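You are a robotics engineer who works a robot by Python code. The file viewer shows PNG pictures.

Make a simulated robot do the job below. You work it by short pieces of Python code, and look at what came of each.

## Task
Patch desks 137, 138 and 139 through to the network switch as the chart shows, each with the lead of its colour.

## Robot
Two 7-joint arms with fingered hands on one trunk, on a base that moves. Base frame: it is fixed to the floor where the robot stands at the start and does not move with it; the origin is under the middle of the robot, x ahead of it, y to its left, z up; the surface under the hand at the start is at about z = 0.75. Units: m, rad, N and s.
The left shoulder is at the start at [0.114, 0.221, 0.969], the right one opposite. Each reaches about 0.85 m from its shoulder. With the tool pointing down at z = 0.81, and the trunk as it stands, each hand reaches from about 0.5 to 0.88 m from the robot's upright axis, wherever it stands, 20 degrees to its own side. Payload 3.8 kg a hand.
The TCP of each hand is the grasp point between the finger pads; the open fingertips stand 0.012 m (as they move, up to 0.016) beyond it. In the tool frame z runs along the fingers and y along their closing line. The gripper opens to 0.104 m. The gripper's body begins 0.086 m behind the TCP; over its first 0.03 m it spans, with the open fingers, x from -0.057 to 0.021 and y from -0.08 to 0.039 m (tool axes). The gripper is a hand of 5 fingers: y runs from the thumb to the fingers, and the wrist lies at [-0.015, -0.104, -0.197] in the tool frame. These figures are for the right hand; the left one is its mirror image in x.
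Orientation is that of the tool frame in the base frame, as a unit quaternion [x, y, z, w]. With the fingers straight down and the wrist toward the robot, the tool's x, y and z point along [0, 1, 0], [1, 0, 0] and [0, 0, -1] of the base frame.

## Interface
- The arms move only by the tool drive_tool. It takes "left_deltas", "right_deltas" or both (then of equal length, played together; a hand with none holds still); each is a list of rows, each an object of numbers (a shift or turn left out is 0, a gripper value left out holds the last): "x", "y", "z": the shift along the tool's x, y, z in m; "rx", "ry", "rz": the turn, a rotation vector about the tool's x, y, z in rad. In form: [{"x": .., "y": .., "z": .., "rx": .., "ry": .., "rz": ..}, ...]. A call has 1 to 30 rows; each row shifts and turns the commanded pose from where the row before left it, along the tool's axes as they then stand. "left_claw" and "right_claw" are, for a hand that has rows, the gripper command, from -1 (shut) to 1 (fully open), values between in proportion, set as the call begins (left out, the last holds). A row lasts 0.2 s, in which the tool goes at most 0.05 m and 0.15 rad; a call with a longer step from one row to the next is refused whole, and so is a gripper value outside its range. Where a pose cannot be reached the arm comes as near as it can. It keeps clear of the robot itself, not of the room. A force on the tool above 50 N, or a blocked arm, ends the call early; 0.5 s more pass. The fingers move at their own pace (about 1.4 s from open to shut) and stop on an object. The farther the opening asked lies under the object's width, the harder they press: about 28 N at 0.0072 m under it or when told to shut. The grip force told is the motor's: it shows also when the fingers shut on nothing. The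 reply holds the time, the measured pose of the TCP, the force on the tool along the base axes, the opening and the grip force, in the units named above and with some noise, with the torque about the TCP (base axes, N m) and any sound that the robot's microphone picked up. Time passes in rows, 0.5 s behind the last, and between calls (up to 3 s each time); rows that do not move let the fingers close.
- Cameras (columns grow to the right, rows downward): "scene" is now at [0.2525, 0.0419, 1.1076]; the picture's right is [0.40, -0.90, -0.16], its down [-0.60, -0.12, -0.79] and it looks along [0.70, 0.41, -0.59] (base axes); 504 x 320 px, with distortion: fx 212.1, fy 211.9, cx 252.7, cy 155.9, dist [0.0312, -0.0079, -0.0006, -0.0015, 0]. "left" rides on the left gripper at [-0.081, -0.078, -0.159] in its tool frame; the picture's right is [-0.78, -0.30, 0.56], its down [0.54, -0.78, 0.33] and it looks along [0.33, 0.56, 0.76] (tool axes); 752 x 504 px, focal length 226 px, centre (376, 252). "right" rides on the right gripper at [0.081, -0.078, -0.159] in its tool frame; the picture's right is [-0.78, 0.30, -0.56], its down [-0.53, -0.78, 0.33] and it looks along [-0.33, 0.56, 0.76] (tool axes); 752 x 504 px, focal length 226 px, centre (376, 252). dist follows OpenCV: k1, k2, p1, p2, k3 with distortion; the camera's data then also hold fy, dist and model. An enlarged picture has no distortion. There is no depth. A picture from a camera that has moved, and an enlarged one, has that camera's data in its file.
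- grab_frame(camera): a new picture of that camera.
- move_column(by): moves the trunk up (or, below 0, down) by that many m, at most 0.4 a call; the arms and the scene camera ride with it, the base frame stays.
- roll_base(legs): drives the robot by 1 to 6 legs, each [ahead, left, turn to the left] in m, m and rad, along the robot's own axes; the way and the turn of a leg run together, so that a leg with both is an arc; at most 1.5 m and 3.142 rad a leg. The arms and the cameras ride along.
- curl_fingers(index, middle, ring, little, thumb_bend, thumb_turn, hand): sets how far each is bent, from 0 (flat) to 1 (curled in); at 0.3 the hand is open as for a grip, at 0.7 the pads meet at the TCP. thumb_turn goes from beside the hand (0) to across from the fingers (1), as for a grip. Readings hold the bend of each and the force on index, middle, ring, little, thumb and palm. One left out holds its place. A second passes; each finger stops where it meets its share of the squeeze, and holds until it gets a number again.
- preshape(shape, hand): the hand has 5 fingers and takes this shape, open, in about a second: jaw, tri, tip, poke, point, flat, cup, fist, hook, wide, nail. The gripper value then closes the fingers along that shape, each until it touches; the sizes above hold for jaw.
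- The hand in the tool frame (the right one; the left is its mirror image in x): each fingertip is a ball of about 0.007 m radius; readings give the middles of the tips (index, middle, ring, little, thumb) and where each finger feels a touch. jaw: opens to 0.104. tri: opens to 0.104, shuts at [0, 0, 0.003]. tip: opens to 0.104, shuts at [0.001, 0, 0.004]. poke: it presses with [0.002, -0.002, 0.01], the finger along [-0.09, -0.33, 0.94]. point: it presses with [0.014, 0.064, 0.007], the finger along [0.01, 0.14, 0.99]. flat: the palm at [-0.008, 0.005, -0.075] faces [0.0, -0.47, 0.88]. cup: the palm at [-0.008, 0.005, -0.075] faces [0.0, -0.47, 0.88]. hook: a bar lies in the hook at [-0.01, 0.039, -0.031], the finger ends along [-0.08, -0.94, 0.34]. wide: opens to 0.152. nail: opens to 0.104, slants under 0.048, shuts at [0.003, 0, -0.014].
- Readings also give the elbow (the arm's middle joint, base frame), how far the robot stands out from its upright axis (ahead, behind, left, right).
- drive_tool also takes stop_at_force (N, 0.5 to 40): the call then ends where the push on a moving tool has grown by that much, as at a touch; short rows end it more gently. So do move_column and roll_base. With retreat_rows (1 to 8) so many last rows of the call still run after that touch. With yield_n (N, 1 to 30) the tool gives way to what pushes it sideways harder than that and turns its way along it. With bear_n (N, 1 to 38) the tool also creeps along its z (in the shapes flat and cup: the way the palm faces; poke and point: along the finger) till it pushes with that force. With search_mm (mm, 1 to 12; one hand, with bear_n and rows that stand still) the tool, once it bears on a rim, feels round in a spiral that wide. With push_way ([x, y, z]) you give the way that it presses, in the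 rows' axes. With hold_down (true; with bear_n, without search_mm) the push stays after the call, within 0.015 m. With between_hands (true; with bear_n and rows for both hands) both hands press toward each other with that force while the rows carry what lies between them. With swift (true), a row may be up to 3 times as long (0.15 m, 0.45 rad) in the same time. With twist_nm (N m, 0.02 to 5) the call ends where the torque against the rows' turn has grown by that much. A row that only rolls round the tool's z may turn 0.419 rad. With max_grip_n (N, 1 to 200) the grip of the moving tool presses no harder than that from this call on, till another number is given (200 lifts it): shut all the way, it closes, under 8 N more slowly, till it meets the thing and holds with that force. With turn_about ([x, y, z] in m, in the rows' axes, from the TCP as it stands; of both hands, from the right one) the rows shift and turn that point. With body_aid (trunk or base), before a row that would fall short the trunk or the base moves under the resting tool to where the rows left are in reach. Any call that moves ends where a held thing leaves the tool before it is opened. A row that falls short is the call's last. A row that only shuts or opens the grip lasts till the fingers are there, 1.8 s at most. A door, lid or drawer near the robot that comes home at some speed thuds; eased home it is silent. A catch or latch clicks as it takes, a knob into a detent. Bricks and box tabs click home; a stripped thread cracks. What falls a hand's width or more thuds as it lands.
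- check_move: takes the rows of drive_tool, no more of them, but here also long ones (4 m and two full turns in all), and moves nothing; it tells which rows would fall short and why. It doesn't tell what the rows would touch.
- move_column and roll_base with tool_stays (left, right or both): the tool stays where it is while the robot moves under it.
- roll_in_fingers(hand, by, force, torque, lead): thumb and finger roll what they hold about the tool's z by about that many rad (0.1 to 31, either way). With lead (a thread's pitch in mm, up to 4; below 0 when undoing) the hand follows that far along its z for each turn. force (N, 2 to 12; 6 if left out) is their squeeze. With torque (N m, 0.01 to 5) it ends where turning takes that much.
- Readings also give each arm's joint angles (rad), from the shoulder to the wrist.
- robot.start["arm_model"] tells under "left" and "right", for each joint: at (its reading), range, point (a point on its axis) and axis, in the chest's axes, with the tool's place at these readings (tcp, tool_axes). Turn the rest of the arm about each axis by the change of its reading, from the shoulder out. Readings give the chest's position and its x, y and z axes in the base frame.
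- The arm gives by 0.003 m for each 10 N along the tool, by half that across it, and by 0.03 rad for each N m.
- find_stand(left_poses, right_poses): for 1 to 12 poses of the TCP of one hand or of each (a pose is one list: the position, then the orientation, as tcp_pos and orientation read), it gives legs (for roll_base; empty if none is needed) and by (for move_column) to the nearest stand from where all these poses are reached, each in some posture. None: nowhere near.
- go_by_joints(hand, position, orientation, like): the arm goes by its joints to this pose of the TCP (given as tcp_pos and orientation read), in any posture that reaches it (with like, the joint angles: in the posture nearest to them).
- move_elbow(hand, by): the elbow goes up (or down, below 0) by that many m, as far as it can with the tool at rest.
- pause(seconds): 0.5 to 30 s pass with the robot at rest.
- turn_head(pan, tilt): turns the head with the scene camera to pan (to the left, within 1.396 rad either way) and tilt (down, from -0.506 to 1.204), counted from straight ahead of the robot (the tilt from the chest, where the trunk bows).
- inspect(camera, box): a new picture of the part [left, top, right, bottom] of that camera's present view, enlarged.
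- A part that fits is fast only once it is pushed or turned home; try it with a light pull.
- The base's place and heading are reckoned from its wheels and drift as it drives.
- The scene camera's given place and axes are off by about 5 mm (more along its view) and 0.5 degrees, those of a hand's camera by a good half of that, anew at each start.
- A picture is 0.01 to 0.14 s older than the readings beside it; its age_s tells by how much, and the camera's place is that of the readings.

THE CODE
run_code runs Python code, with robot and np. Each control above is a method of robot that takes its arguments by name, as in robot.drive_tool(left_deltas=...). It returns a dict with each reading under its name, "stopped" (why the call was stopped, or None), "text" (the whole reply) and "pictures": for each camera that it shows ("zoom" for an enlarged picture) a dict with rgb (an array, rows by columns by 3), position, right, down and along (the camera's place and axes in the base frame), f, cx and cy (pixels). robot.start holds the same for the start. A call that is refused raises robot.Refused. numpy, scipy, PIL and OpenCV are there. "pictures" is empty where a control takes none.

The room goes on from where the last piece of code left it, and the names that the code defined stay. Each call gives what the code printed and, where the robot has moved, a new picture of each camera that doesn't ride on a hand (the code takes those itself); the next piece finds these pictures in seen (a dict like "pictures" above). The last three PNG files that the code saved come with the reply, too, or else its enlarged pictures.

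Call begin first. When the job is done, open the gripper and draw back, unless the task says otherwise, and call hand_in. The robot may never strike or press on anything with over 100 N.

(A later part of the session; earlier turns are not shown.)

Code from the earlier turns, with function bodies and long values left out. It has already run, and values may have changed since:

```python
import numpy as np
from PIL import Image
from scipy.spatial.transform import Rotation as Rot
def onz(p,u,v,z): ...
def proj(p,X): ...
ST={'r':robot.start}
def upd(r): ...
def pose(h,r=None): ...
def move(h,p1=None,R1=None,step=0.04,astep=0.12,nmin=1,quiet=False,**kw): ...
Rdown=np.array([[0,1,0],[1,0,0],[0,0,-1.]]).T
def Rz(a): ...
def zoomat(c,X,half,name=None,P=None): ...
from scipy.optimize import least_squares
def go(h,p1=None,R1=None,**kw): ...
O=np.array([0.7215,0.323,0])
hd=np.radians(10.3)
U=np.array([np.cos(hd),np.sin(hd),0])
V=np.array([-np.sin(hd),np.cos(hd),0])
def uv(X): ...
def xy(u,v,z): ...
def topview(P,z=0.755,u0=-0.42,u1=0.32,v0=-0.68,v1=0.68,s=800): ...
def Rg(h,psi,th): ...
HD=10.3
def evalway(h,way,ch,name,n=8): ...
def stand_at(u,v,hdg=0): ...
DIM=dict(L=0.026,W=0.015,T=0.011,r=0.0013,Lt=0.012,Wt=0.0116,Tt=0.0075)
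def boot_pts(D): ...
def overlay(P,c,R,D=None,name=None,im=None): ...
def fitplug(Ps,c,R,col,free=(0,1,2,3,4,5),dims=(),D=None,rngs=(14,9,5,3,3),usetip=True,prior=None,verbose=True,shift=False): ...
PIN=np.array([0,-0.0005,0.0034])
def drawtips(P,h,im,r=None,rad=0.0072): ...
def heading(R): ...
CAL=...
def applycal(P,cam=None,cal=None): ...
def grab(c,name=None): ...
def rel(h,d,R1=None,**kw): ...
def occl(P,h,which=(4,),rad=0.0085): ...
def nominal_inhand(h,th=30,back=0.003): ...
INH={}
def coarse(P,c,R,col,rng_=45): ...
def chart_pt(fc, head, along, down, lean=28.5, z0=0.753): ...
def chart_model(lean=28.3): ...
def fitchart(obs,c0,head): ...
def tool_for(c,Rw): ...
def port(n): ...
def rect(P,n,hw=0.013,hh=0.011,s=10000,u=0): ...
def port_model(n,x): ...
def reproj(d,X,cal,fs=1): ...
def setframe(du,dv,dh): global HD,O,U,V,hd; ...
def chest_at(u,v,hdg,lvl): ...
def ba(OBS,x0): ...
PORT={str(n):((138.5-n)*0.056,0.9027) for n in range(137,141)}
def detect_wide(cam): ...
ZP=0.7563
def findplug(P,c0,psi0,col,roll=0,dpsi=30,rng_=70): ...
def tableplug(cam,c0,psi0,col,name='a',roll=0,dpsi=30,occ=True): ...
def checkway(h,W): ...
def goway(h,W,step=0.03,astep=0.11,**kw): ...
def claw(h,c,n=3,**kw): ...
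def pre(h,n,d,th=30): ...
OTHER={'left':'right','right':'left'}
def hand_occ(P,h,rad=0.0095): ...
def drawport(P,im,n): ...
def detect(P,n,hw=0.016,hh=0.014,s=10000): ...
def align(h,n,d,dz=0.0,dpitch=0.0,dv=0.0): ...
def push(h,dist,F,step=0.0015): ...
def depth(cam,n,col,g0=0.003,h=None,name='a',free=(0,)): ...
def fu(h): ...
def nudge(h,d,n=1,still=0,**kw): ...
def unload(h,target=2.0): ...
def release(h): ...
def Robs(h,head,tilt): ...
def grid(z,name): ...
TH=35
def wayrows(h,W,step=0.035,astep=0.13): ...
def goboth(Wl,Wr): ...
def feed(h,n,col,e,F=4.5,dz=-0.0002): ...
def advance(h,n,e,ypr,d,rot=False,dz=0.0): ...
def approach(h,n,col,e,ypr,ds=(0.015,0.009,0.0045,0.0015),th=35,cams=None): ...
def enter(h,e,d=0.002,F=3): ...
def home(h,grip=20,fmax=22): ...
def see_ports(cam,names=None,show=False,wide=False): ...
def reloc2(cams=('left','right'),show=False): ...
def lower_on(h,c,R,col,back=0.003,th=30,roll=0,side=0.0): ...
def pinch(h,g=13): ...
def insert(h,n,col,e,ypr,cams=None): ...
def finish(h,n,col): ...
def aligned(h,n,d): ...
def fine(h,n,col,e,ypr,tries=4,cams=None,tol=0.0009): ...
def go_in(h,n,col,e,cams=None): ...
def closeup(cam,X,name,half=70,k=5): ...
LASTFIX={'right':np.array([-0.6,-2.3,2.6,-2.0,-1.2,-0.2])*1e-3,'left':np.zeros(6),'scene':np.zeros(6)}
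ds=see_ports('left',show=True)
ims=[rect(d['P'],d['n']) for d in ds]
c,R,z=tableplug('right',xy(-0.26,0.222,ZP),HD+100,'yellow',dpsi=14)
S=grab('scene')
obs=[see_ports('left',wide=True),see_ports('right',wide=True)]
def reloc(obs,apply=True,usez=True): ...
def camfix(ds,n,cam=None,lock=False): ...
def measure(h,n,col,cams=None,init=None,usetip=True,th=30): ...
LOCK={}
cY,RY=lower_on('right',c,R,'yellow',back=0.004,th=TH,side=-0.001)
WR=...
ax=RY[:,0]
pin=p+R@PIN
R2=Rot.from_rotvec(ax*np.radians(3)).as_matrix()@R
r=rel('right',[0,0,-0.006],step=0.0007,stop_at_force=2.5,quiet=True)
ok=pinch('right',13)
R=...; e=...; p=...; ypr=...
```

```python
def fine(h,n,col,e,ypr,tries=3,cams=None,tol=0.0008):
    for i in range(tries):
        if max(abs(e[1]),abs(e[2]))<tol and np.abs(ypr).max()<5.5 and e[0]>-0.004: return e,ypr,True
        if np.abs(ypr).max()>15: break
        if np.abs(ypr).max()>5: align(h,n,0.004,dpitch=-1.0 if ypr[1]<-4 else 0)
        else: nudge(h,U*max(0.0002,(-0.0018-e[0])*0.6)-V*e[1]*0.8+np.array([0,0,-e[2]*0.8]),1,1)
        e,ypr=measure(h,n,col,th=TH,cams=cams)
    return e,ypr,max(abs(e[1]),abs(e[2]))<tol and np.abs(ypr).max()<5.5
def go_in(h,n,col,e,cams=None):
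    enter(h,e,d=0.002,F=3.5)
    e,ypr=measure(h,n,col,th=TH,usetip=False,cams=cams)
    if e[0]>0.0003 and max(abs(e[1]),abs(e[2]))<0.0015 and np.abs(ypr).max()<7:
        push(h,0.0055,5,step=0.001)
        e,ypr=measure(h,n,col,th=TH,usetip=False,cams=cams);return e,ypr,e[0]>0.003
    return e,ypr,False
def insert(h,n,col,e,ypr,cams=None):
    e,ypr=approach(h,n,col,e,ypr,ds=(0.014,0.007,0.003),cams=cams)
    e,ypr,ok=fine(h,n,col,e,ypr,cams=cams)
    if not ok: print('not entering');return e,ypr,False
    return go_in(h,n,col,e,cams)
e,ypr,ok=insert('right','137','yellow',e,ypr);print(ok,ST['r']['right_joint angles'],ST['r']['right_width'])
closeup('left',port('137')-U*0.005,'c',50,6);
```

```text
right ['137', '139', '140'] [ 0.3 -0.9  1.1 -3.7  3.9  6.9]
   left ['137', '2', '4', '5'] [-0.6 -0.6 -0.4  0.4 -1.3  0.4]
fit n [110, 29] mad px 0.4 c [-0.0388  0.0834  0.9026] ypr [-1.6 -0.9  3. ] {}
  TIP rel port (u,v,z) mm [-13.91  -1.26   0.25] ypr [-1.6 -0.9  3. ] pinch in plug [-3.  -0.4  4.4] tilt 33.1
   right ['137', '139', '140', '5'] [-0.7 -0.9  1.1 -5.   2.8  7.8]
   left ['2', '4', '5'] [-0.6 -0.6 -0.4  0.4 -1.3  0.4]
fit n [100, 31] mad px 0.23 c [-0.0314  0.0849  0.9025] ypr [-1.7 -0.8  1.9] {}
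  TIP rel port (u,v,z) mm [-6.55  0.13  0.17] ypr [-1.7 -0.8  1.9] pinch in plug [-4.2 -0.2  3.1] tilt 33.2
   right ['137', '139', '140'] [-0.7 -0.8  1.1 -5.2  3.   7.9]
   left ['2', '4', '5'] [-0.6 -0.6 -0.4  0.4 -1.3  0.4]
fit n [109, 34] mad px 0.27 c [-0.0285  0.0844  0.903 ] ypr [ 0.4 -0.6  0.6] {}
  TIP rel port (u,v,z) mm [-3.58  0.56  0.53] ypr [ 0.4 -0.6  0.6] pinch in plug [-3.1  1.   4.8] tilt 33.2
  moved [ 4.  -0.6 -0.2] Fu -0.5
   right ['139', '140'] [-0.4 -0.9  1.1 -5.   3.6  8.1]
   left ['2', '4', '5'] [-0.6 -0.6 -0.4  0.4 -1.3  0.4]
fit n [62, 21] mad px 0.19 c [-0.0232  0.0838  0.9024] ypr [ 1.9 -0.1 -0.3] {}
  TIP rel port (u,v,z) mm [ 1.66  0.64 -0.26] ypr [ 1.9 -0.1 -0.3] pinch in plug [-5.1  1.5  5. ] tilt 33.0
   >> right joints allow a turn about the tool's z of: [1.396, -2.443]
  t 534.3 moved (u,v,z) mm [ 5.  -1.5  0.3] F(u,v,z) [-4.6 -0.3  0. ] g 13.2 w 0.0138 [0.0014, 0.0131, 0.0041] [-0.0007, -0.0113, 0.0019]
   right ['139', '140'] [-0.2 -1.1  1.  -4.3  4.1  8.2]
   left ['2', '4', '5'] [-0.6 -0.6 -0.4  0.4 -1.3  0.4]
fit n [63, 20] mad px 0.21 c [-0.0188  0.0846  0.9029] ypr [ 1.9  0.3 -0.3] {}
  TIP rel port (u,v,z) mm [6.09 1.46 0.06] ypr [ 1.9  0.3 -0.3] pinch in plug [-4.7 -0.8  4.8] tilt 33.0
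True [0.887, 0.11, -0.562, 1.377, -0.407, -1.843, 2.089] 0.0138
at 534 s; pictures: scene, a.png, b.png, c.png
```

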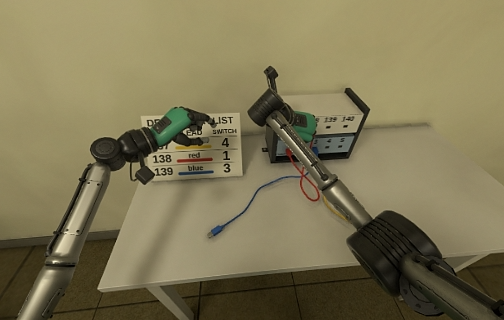

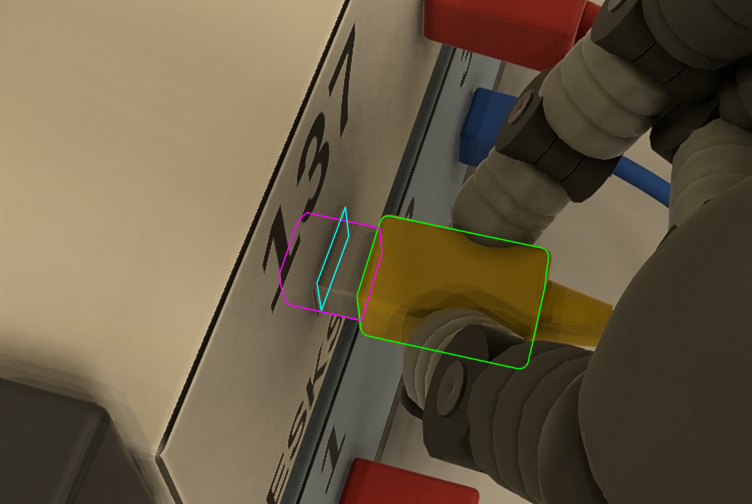

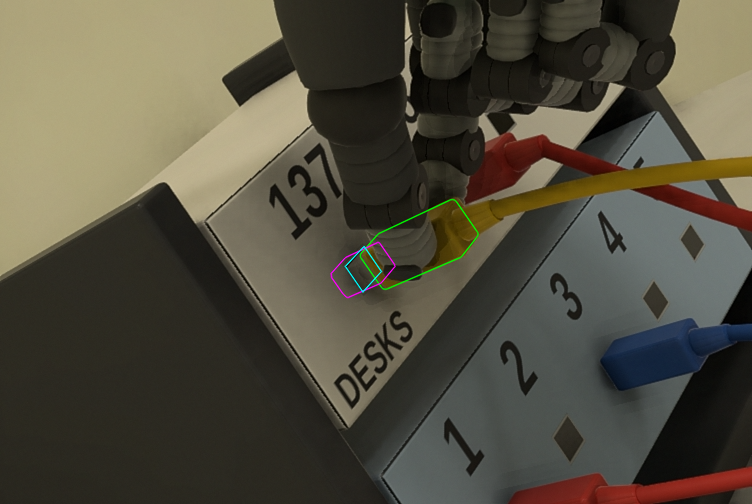

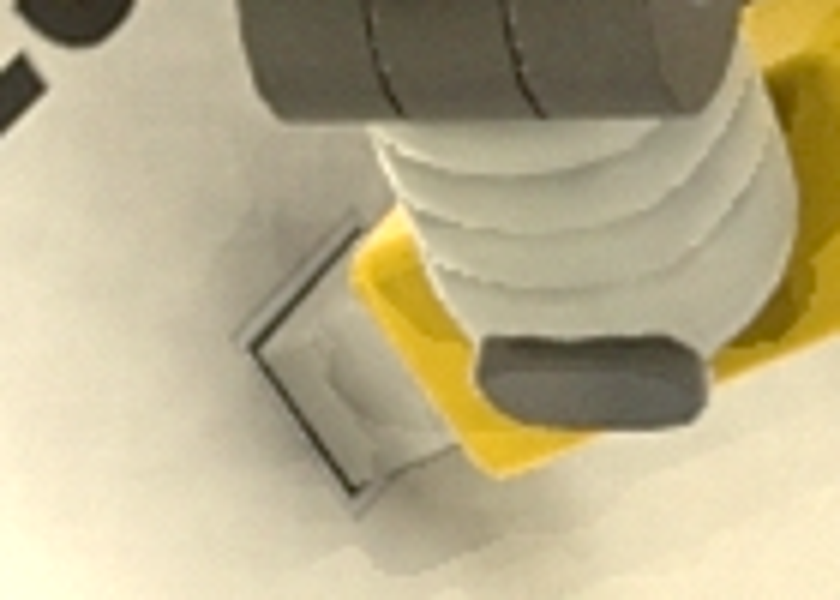

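```python
snap=home('right',grip=19)
if snap and -fu('right')<14: push('right',0.0012,6,step=0.0006)
e,ypr=measure('right','137','yellow',th=TH,usetip=False)
```

```text
>> right joints allow a turn about the tool's z of: [1.396, -2.443]
  t 536.0 moved (u,v,z) mm [ 2.6 -0.1 -0.8] F(u,v,z) [-6.2 -0.2  0.2] g 19.0 w 0.0129 [0.0002, 0.0131, 0.003] [0.0007, -0.01, 0.0017]
   >> right joints allow a turn about the tool's z of: [1.396, -2.443]
  t 536.8 moved (u,v,z) mm [-0.4 -0.   1.3] F(u,v,z) [-9.3  0.7  1.2] g 19.1 w 0.0129 [0.0002, 0.0131, 0.003] [0.0007, -0.01, 0.0017]
   >> right joints allow a turn about the tool's z of: [1.396, -2.443]
  t 537.5 moved (u,v,z) mm [ 1.5 -0.3 -1.2] F(u,v,z) [-9.9  0.3  2.7] g 18.9 w 0.0129 [0.0002, 0.0131, 0.003] [-0.0009, -0.0101, 0.0018]
   >> right joints allow a turn about the tool's z of: [1.396, -2.443]
  t 538.4 moved (u,v,z) mm [ 3.6 -0.1  0.2] F(u,v,z) [-9.3 -0.7  1.6] g 19.4 w 0.0129 [0.0002, 0.0131, 0.003] [-0.0009, -0.0101, 0.0018]
   >> right joints allow a turn about the tool's z of: [1.396, -2.443]
   >> heard: snap
  t 539.2 moved (u,v,z) mm [ 0.2 -0.2  1.6] F(u,v,z) [-9.5 -0.2  1.5] g 19.3 w 0.0129 [0.0002, 0.0131, 0.003] [-0.0009, -0.0101, 0.0018]
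   >> right joints allow a turn about the tool's z of: [1.396, -2.443]
  t 539.8 moved (u,v,z) mm [0.  0.2 0. ] F(u,v,z) [-10.6   1.5   1.1] g 19.2 w 0.0129 [0.0002, 0.0131, 0.003] [-0.0001, -0.0094, 0.0013]
snap True
   >> right joints allow a turn about the tool's z of: [1.396, -2.443]
  t 540.4 moved (u,v,z) mm [ 1.9  0.1 -1.8] F(u,v,z) [-13.4   1.9   0.1] g 19.4 w 0.0129 [0.0002, 0.0131, 0.003] [-0.0001, -0.0094, 0.0013]
   right ['139', '140'] [-1.  -1.1  1.  -4.3  2.3  7.7]
   left ['2', '4', '5'] [-0.6 -0.6 -0.4  0.4 -1.3  0.4]
fit n [57, 14] mad px 0.16 c [-0.0137  0.0848  0.9054] ypr [ 0.9  1.3 -1.9] {}
  TIP rel port (u,v,z) mm [11.24  1.2   2.15] ypr [ 0.9  1.3 -1.9] pinch in plug [-1.1 -1.8  1.8] tilt 32.9
at 540 s; pictures: scene, a.png, b.png
```

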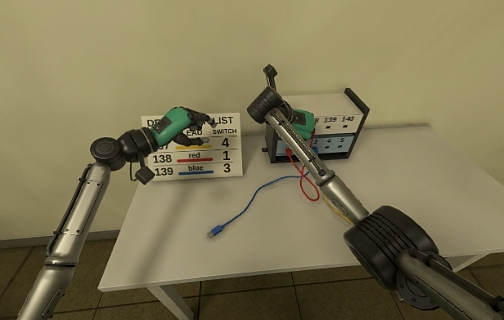

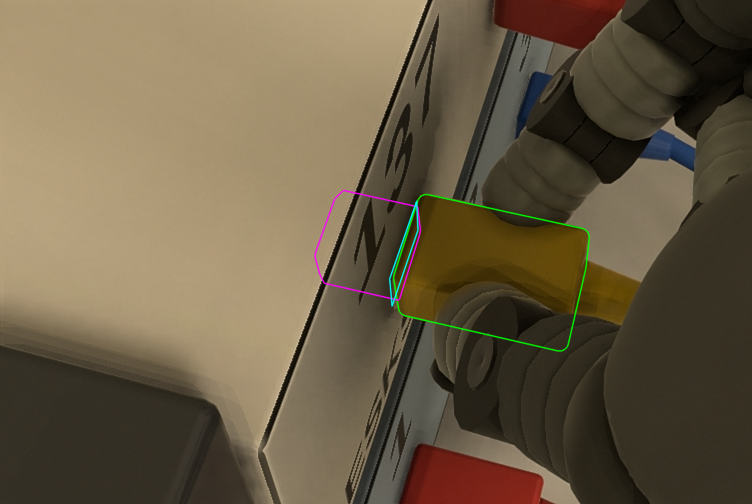

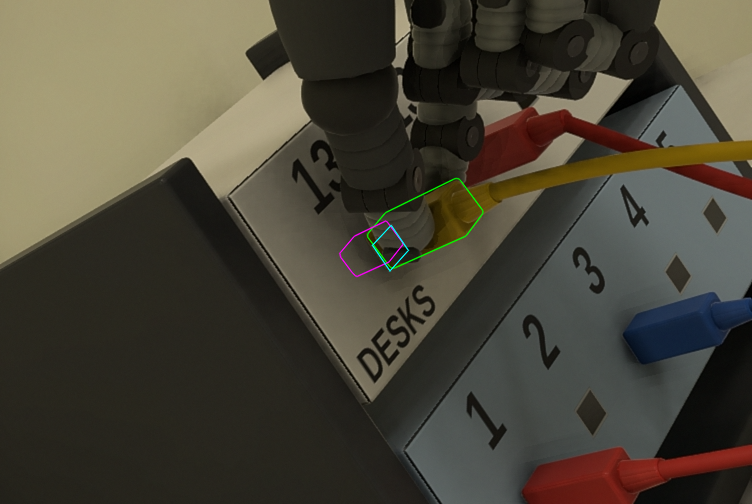

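```python
def depth(cam,n,col,g0=0.003,h=None,name='a',free=(0,)):
    ds=see_ports(cam);ds=[d for d in ds if abs(d['size'][0]-0.013)<0.0009 and abs(d['size'][1]-0.009)<0.0008]
    z=zoomat(cam,port(n)-U*0.012,42 if cam!='scene' else 27);fx=camfix(ds,n,cam)
    applycal(z,cam,fx[0])
    if h: hand_occ(z,h)
    c=port(n)-U*(DIM['L']/2+g0)
    c,R,_=fitplug([z],c,Rz(HD),col,free=free,rngs=(12,8,5,3),usetip=False)
    e=uv(c+R[:,0]*DIM['L']/2)-uv(port(n));print('  ports',[d['n'] for d in ds],'body front rel port mm',(e*1000).round(2))
    im=np.hstack([z['rgb'],drawport(z,overlay(z,c,R),n)]);u,v=proj(z,port(n)-U*0.012).astype(int);W=z['rgb'].shape[1]
    u=int(np.clip(u,160,W-160));v=int(np.clip(v,130,z['rgb'].shape[0]-130))
    im=np.hstack([im[v-130:v+130,u-160:u+160],im[v-130:v+130,W+u-160:W+u+160]])
    Image.fromarray(im).resize((1280,520),Image.BICUBIC).save(name+'.png');return e
finish('right','137','yellow')
goway('right',[(xy(-0.13,0.03,1.03),Rg('right',HD+45,25)),(xy(-0.17,-0.04,1.10),Rz(HD)@Rdown)])
goway('left',[(xy(-0.08,0.36,1.03),Robs('left',-40,35)),(xy(-0.16,0.52,1.10),Rz(HD)@Rdown)])
upd(robot.turn_head(pan=-0.35,tilt=0.65))
S=grab('scene');Image.fromarray(topview(S,z=0.756)).save('b.png')
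grab('right','c');
```

```text
Fu -12.2 u -16.0
   Fu -7.6 u -17.0
   Fu -3.6 u -17.4
   Fu -1.2 u -17.8
   Fu 0.7 u -18.8
   Fu 0.8 u -18.7
   Fu 2.2 u -19.0
released 0.0291 [0.0, 0.0, 0.1, 0.0, 0.0, 0.0]
fit n [55] mad px 0.4 c [-0.0123  0.084   0.9024] ypr [-4.4 -0.1  0. ] {}
  ports ['139', '140', '2', '4', '5'] body front rel port mm [ 0.34 -0.99 -0.28]
right t 554.1 at [-0.1706 -0.0392  1.1001] err mm [-0.7  0.7  0.1] deg 0.39 F [0.1, -0.7, 0.2] g 0.1 q [0.967, 0.864, -0.157, 1.979, 0.929, -1.897, 0.443]
left t 557.1 at [-0.1601  0.5211  1.101 ] err mm [-0.3  1.1  1. ] deg 0.17 F [-0.6, -0.4, 0.5] g 0.0 q [1.098, 0.696, -0.34, 1.955, 0.826, -1.934, 0.527]
at 558 s; pictures: scene, a.png, b.png, c.png
```

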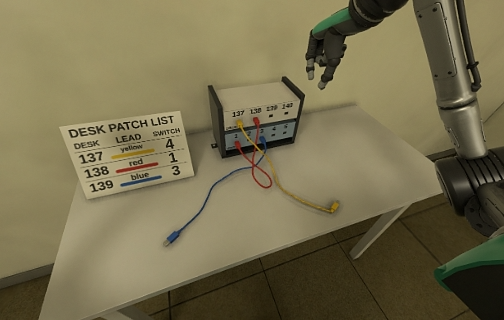

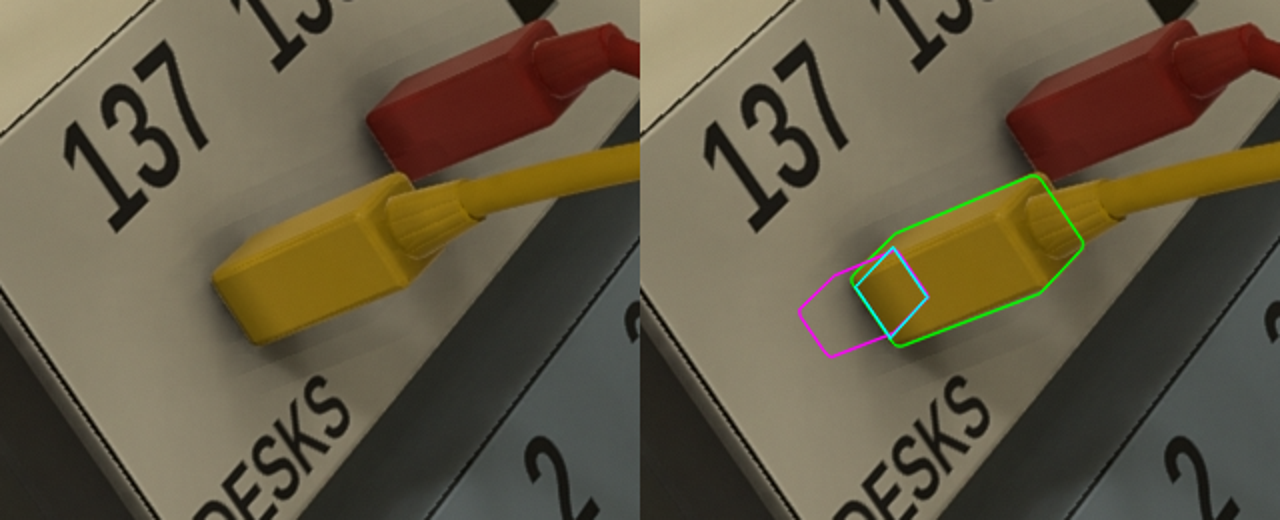

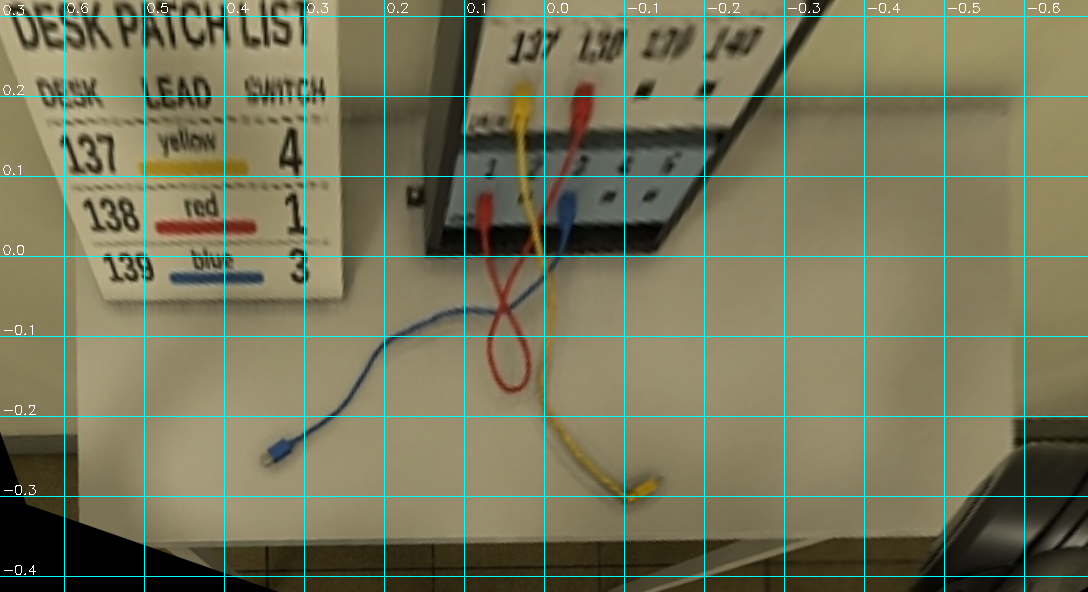

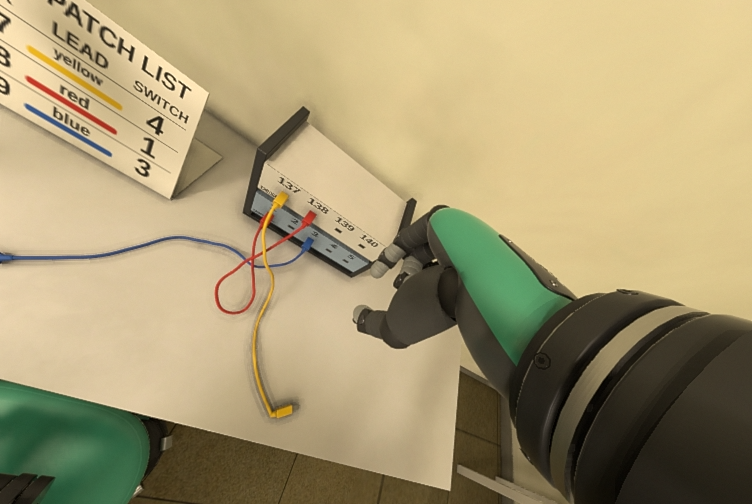

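```python
z=zoomat('right',xy(-0.29,-0.125,ZP),42)
c,R=findplug(z,xy(-0.29,-0.128,ZP),HD+295,'yellow',dpsi=20);c,R,_=fitplug([z],c,R,'yellow',free=(0,1,5));cYB=uv(c);psYB=(heading(R)-HD)%360
overlay(z,c,R,name='c')
h='left'
for su,sv in [(-0.70,-0.28)]:
    ch=chest_at(su,sv,0,1.25);print('stand',su,sv)
    evalway(h,[(c,Rg(h,psYB+HD,TH)),(c+[0,0,0.04],Rg(h,psYB+HD,TH)),(xy(-0.14,-0.12,0.83),Rg(h,320+HD,TH)),(xy(-0.08,-0.046,0.82),Rg(h,360+HD,TH)),(xy(-0.015,-0.046,0.822),Rg(h,360+HD,TH-8))],ch,'yelB',12)
stand_at(-0.70,-0.28)
upd(robot.turn_head(pan=0.25,tilt=0.62))
Ro=Robs('right',45,45)
W=[(xy(-0.08,-0.32,1.0),Robs('right',35,30)),(xy(-0.02,-0.26,0.84),Ro)]
if checkway('right',W): goway('right',W)
claw('left',-0.42,2)
Rh=Rg('left',HD+psYB,TH);ch_=xy(*cYB)
W=[(xy(-0.25,-0.06,0.96),Rg('left',HD+psYB-10,25)),(ch_-Rz(HD+psYB)[:,0]*0.025+[0,0,0.06],Rh)]
if checkway('left',W): goway('left',W)
upd(robot.pause(seconds=0.5))
reloc2(show=True)
c,R,z=tableplug('left',xy(*cYB),HD+psYB,'yellow',dpsi=8)
grab('right','b');
```

```text
fit n [60] mad px 1.04 c [-0.296  -0.122   0.7563] ypr [-61.   0.   0.] {}
stand -0.7 -0.28
   yelB [-0.39  0.22 -0.09  2.3   0.08 -0.88  0.95] 0.21 0.11 [ 0.86 -0.05 -0.22  1.1  -0.62 -1.52  1.89] [-0.44 -0.08  0.94]
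   yelB [-0.29  0.7  -0.3   2.3  -0.04 -0.87  1.54] 0.21 0.11 [ 0.86 -0.04 -0.24  1.1  -0.6  -1.53  1.89] [-0.44 -0.08  0.94]
base [ 0.0955 -0.0852  0.226 ] [-0.6949 -0.2804  0.    ] None
10 every row is in reach
right t 567.6 at [-0.0202 -0.2597  0.8379] err mm [-0.2  0.3 -2.1] deg 0.18 F [-0.4, 0.2, -0.6] g 0.0 q [0.747, 0.26, -0.648, 1.143, 1.765, -0.344, -1.248]
6 every row is in reach
left t 571.0 at [-0.308  -0.0994  0.8168] err mm [-0.   0.8  0.5] deg 0.12 F [-0.6, -0.7, -0.5] g 0.0 q [-0.386, 0.592, -0.101, 2.435, 0.145, -0.967, 1.271]
left 139 [ 0.   8.4 -0.8] [12.96  8.99] 0.94
left 140 [-0.   8.2 -0.4] [12.92  8.95] 0.95
left 2 [-0.   8.4 -1.4] [13.01  8.97] 0.96
left 4 [ 0.   8.  -0.5] [13.03  8.94] 0.97
left 5 [-0.   7.9 -0.1] [12.96  8.95] 0.97
right 139 [0.  9.7 0.1] [13.33  9.04] 0.91
right 140 [-0.   8.1  0.1] [13.2   8.99] 0.93
right 4 [ 0.   8.7 -0.2] [13.25  9.03] 0.93
right 5 [-0.   7.5  0.1] [13.22  8.98] 0.96
reloc du,dv mm [-1.07  7.89] dh deg 1.09 per view [ 0.6  0.3 -0.7 -0.6 -0.3  0.1] rms 0.11 n [5, 4]
fit n [79] mad px 0.3 c [-0.2986 -0.1177  0.7563] ypr [-60.6   0.    0. ] {}
at 571 s; pictures: scene, c.png, a.png, b.png
```

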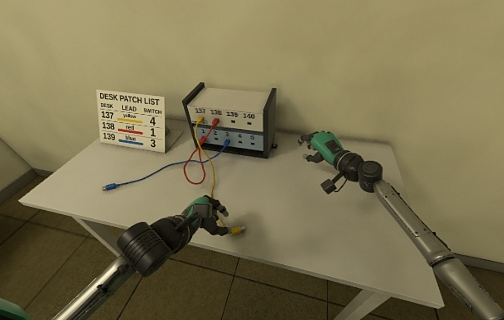

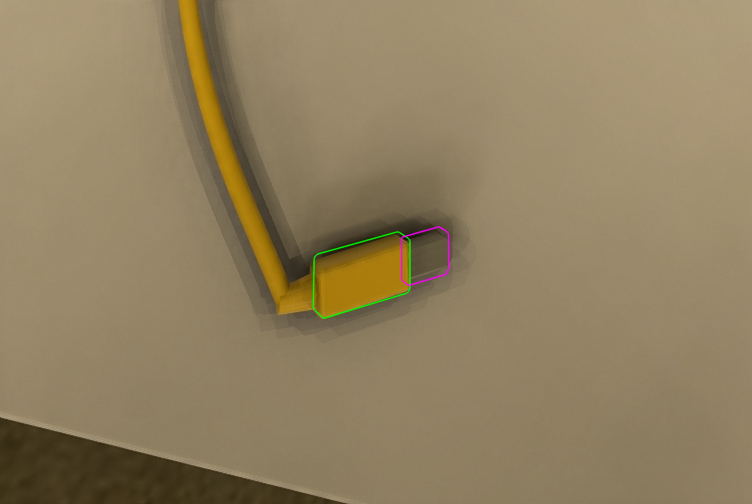

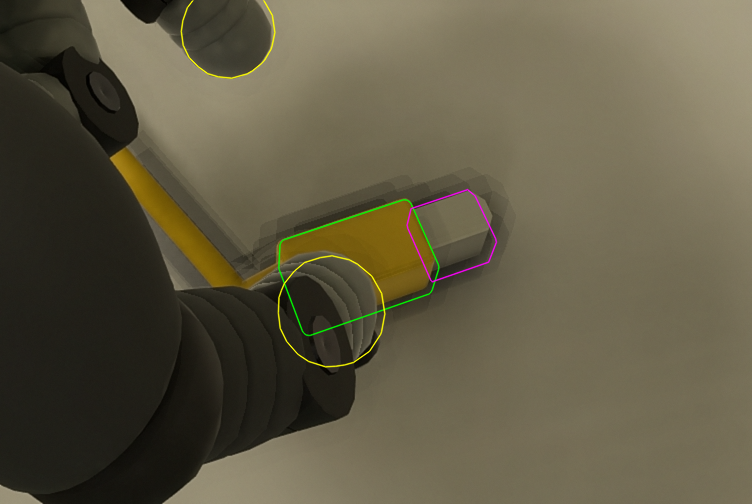

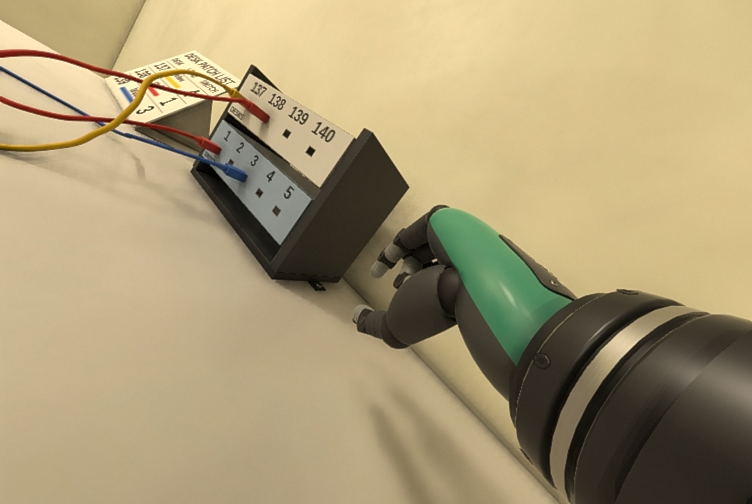

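```python
p,R0_=pose('left');go('left',p-R[:,0]*0.012-R[:,1]*0.02+[0,0,-0.015],R0_,quiet=True)
c1,R1_,z=tableplug('left',c,heading(R),'yellow','a',roll=0,dpsi=8)
c2,R2_,z=tableplug('left',c,heading(R),'yellow','b',roll=90,dpsi=8)
closeup('scene',c,'c',50,6);
```

```text
fit n [79] mad px 0.2 c [-0.2971 -0.117   0.7563] ypr [-59.8   0.    0. ] {}
fit n [117] mad px 0.23 c [-0.2984 -0.1169  0.7573] ypr [-60.1  -0.   90. ] {}
at 572 s; pictures: scene, a.png, b.png, c.png
```

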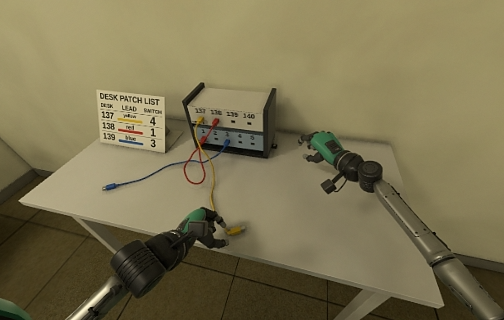

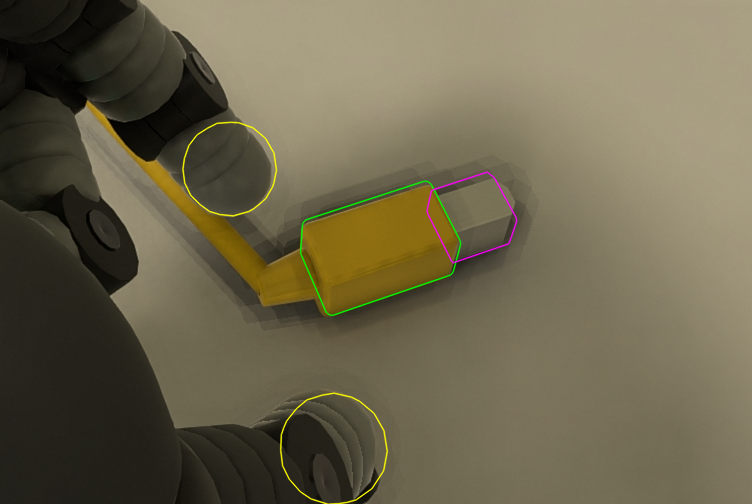

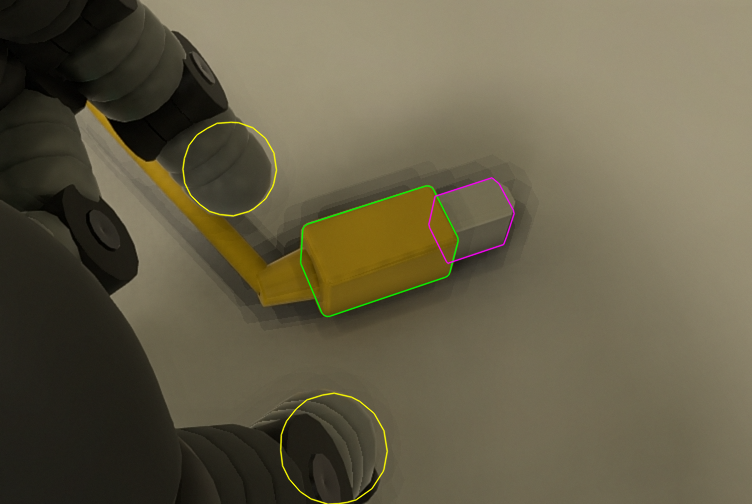

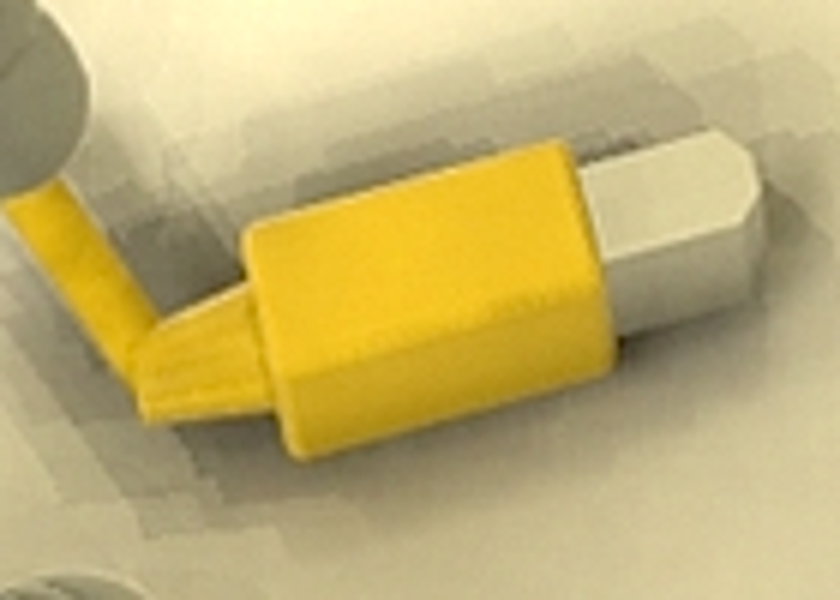

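```python
cY=c2.copy();psi=heading(R2_);ax=Rz(psi)[:,0];lf=Rz(psi)[:,1]
claw('left',0.0,3)
Rr=Rg('left',psi,10)
ft=np.array(ST['r']['left_fingertips'][0]);print(ft)
tgt=cY+lf*0.0035+ax*0.0+[0,0,0.0073+0.0073]
W=[(tgt+[0,0,0.03]-Rr@ft,Rr),(tgt+[0,0,0.008]-Rr@ft,Rr)]
if checkway('left',W+[(tgt-Rr@ft,Rr),(tgt+lf*0.02-Rr@ft,Rr)]):
    goway('left',W,step=0.012)
    z=zoomat('left',cY,42);Image.fromarray(drawtips(z,'left',overlay(z,c2,R2_))).save('a.png')
    zoomat('scene',cY,27,'b');zoomat('right',cY,42,'c')
```

```text
[-0.0001  0.0326  0.0041]
6 every row is in reach
left t 574.9 at [-0.3252 -0.1313  0.7825] err mm [-1.  -0.9 -1.4] deg 0.32 F [0.5, -0.6, 0.1] g 0.1 q [-0.082, 0.424, -0.501, 2.346, -0.271, -1.534, 1.189]
at 575 s; pictures: scene, a.png, b.png, c.png
```

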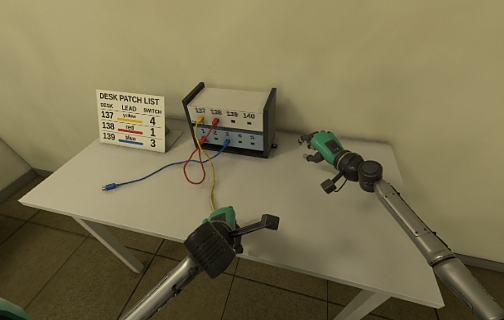

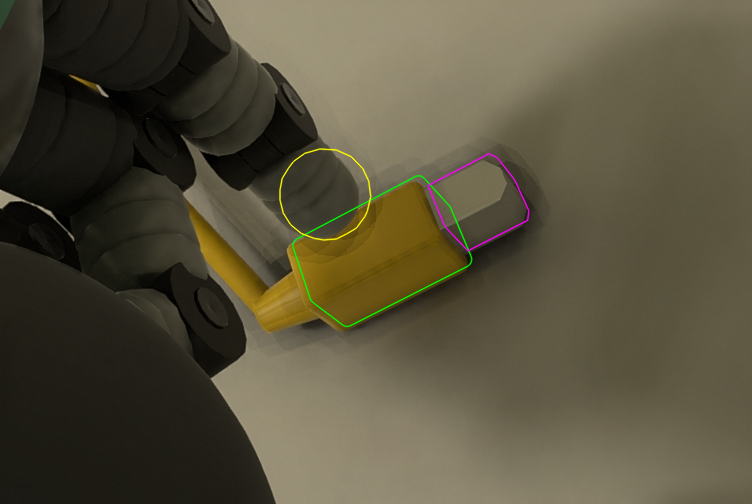

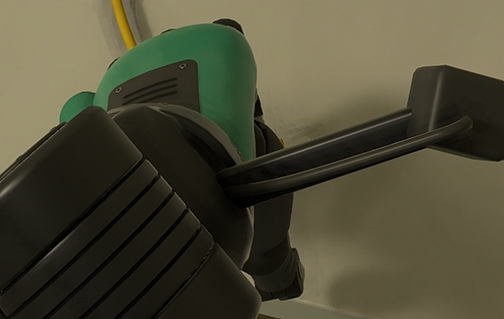

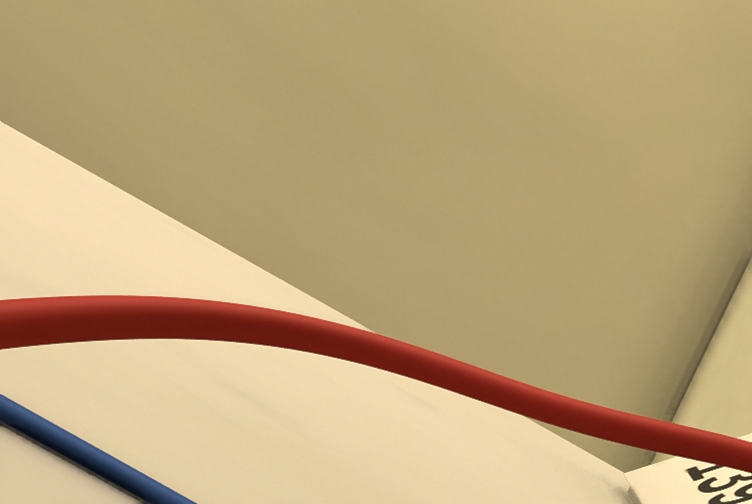

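```python
r=nudge('left',ax*0.002+np.array([0,0,-0.012]),12,stop_at_force=1.8)
p,R=pose('left');print('ball',(Rz(psi).T@(p+R@np.array(r['left_fingertips'][0])-cY)*1000).round(1),r['left_finger forces'],r['left_wrist_force'])
z=zoomat('left',cY,42);Image.fromarray(drawtips(z,'left',overlay(z,c2,R2_))).save('a.png')
if r['stopped']:
    for i in range(2):
        r=nudge('left',lf*0.008+np.array([0,0,-0.0005-0.0007*i]),4)
        p,R=pose('left');print('ball',(Rz(psi).T@(p+R@np.array(r['left_fingertips'][0])-cY)*1000).round(1),r['left_finger forces'],r['left_wrist_force'])
        z=zoomat('left',cY+lf*0.008,42);Image.fromarray(overlay(z,c2,R2_)).save('bc'[i]+'.png')
```

```text
>> stopped in row 9 (left hand): the force on the tool changed by as much as was asked; the commanded pose now lies on the row's line, as far along as the tool got
ball [ 0.6  3.9 16.2] [1.2, 0.1, 0.1, 0.0, 0.0, 0.0] [-0.5, 0.7, 1.3]
ball [ 1.3 10.8 14.4] [0.0, 0.1, 0.0, 0.0, 0.0, 0.0] [0.5, 0.6, 0.5]
ball [ 1.1 17.9 14. ] [0.0, 0.0, 0.0, 0.1, 0.1, 0.0] [0.6, -0.6, -0.8]
at 579 s; pictures: scene, a.png, b.png, c.png
```

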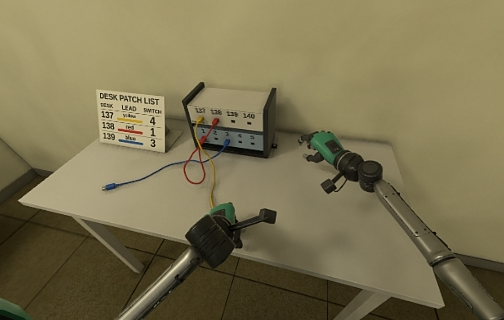

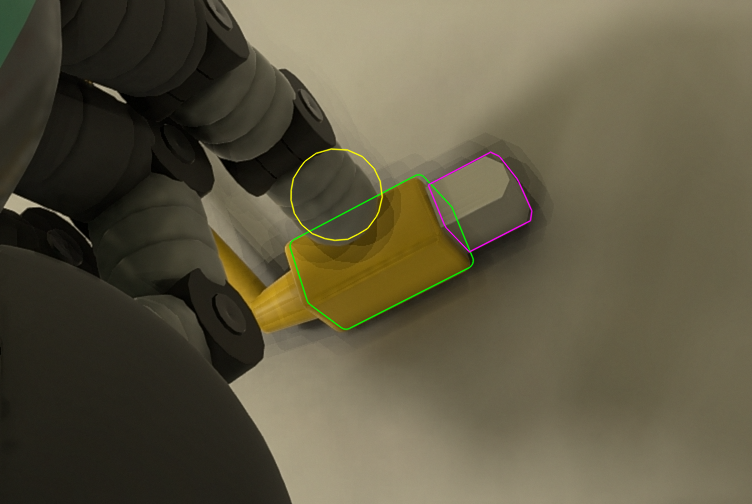

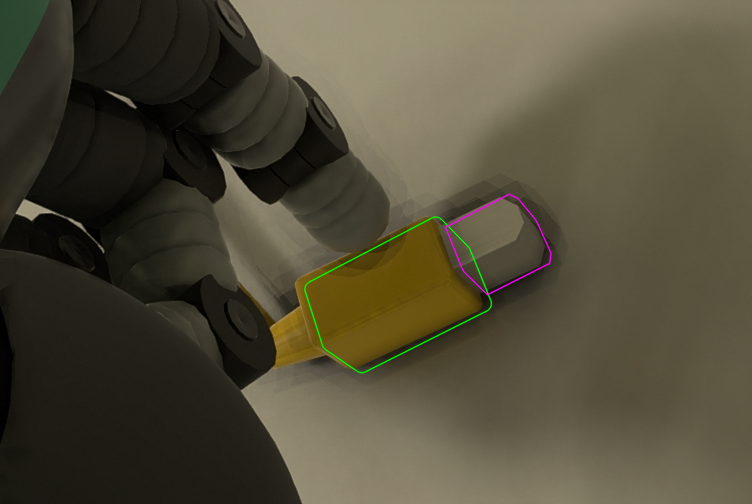

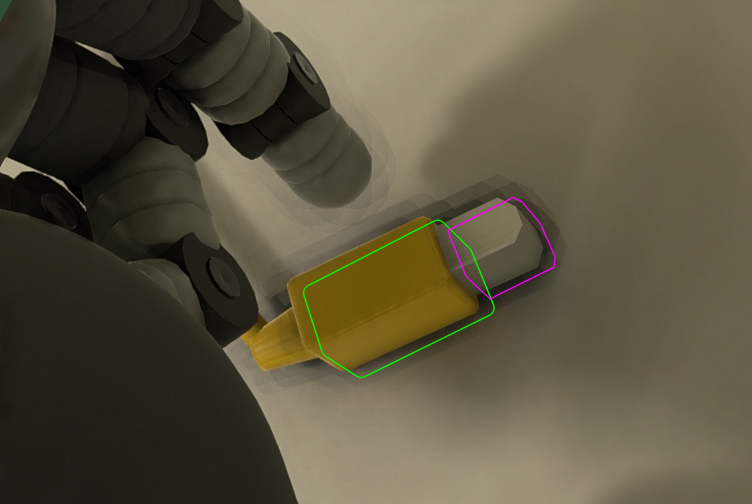

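```python
nudge('left',[0,0,0.04],2)
r=upd(robot.preshape(shape='point',hand='left'));print(r['left_fingertips'],r['left_bend'])
ft=np.array(r['left_fingertips'][0])
Rr=Rot.from_rotvec(ax*np.radians(20)).as_matrix()@Rg('left',psi,0);print('tool z',Rz(psi).T@Rr[:,2],'tool y',Rz(psi).T@Rr[:,1])
cY=c2+lf*0.001-ax*0.001
tgt=cY+lf*0.003+[0,0,0.0146]
W=[(tgt+[0,0,0.045]-Rr@ft,Rr),(tgt+[0,0,0.012]-Rr@ft,Rr)]
for i in range(5): print(i,uv(tgt+Rr@(np.array(r['left_fingertips'][i])-ft)))
if checkway('left',W+[(tgt-Rr@ft,Rr),(tgt+lf*0.02-Rr@ft,Rr)]):
    goway('left',W,step=0.012)
    z=zoomat('left',cY,42);c2,R2_,_=fitplug([z],coarse(z,c2,R2_,'yellow'),R2_,'yellow',free=(0,2,4),rngs=(9,6,4,3))
    c2=onz(z,*proj(z,c2),0.7573)
    Image.fromarray(drawtips(z,'left',overlay(z,c2,R2_))).save('a.png');grab('left','b')
```

```text
[[-0.0139, 0.0672, -0.0013], [0.0102, -0.0084, -0.0546], [0.025, -0.0114, -0.0571], [0.0373, -0.0103, -0.0613], [-0.0191, 0.0332, -0.0264]] [0.26, 0.99, 0.96, 0.96, 1.0, 0.6]
tool z [-0.      0.342  -0.9397] tool y [0.     0.9397 0.342 ]
0 [-0.2954 -0.114   0.7719]
1 [-0.3848 -0.1377  0.7961]
2 [-0.3954 -0.1267  0.7975]
3 [-0.4018 -0.1162  0.8018]
4 [-0.3279 -0.1387  0.7839]
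5 every row is in reach
left t 583.7 at [-0.3551 -0.1336  0.76  ] err mm [1.6 0.  0.3] deg 0.17 F [-0.6, 0.0, 0.5] g 0.1 q [-0.122, 0.463, -0.831, 2.239, -0.878, -1.559, 1.379]
fit n [95] mad px 0.49 c [-0.2998 -0.1153  0.7571] ypr [-62.4   0.   90. ] {}
at 584 s; pictures: scene, a.png, b.png
```

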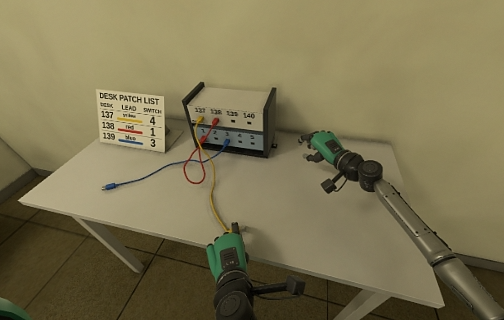

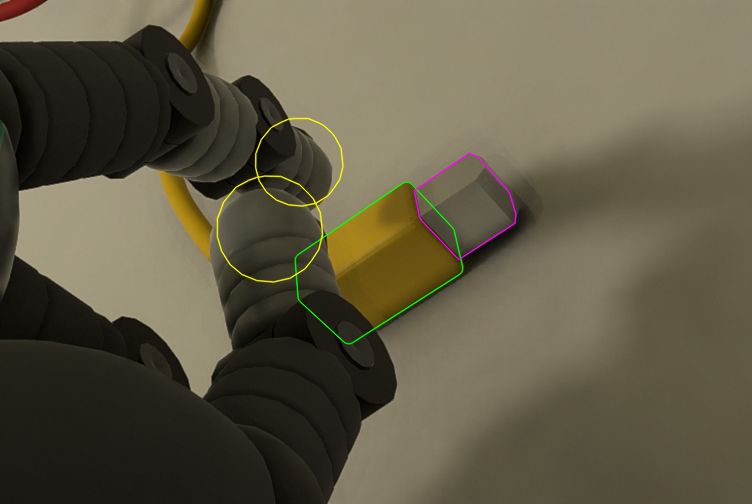

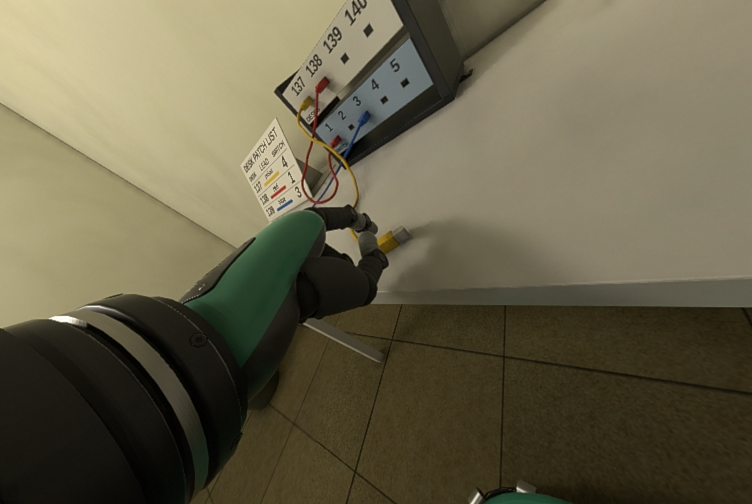

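```python
def ball():
    p,R=pose('left');return Rz(psi).T@(p+R@np.array(ST['r']['left_fingertips'][0])-c2)*1000
print(ball().round(1))
b=ball();nudge('left',lf*(0.0045-b[1]/1000)+ax*(0.001-b[0]/1000),2)
r=nudge('left',[0,0,-0.016],14,stop_at_force=2.0);print(ball().round(1),r['left_finger forces'])
zoomat('left',c2,42,'a')
if r['stopped'] and r['left_finger forces'][0]>0.5:
    for i in range(9):
        f=ST['r']['left_finger forces'][0]
        dz=-0.0008 if f<1.0 else (-0.0003 if f<2 else (0 if f<4 else 0.0005))
        r=nudge('left',lf*0.002+np.array([0,0,dz]),1);print(i,ball().round(1),r['left_finger forces'],r['left_wrist_force'])
        if i==4: zoomat('left',c2+lf*0.005,42,'b')
zoomat('left',c2+lf*0.01,42,'c');
```

```text
[ 2.7  0.9 24.5]
   >> stopped in row 13 (left hand): the force on the tool changed by as much as was asked; the commanded pose now lies on the row's line, as far along as the tool got
[ 1.3  6.6 13.1] [1.9, 0.0, 0.1, 0.0, 0.0, 0.0]
0 [ 0.8  6.9 13.3] [1.9, 0.0, 0.1, 0.0, 0.0, 0.1] [0.1, 0.1, 1.9]
1 [-0.3  9.7 13. ] [1.9, 0.1, 0.0, 0.1, 0.0, 0.0] [0.6, 0.8, 1.4]
2 [-0.7 12.6 12.6] [3.0, 0.0, 0.0, 0.1, 0.0, 0.1] [-0.4, 0.7, 3.2]
3 [-1.1 13.5 12.9] [3.1, 0.1, 0.0, 0.0, 0.0, 0.1] [-0.4, -0.2, 2.7]
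4 [ 0.7 15.9 12.5] [2.7, 0.0, 0.0, 0.0, 0.0, 0.0] [0.4, 0.6, 2.3]
5 [ 0.1 16.2 10.8] [1.8, 0.0, 0.0, 0.0, 0.0, 0.0] [0.3, 0.5, 1.9]
6 [ 0.1 18.3  8.1] [0.0, 0.0, 0.1, 0.0, 0.0, 0.1] [0.2, -0.7, 0.6]
7 [-0.5 21.7 11.6] [0.0, 0.0, 0.1, 0.0, 0.0, 0.0] [0.2, -0.6, -0.7]
8 [-0.4 24.5 10.9] [0.1, 0.0, 0.0, 0.0, 0.0, 0.0] [0.1, -0.1, 0.8]
at 592 s; pictures: scene, a.png, b.png, c.png
```

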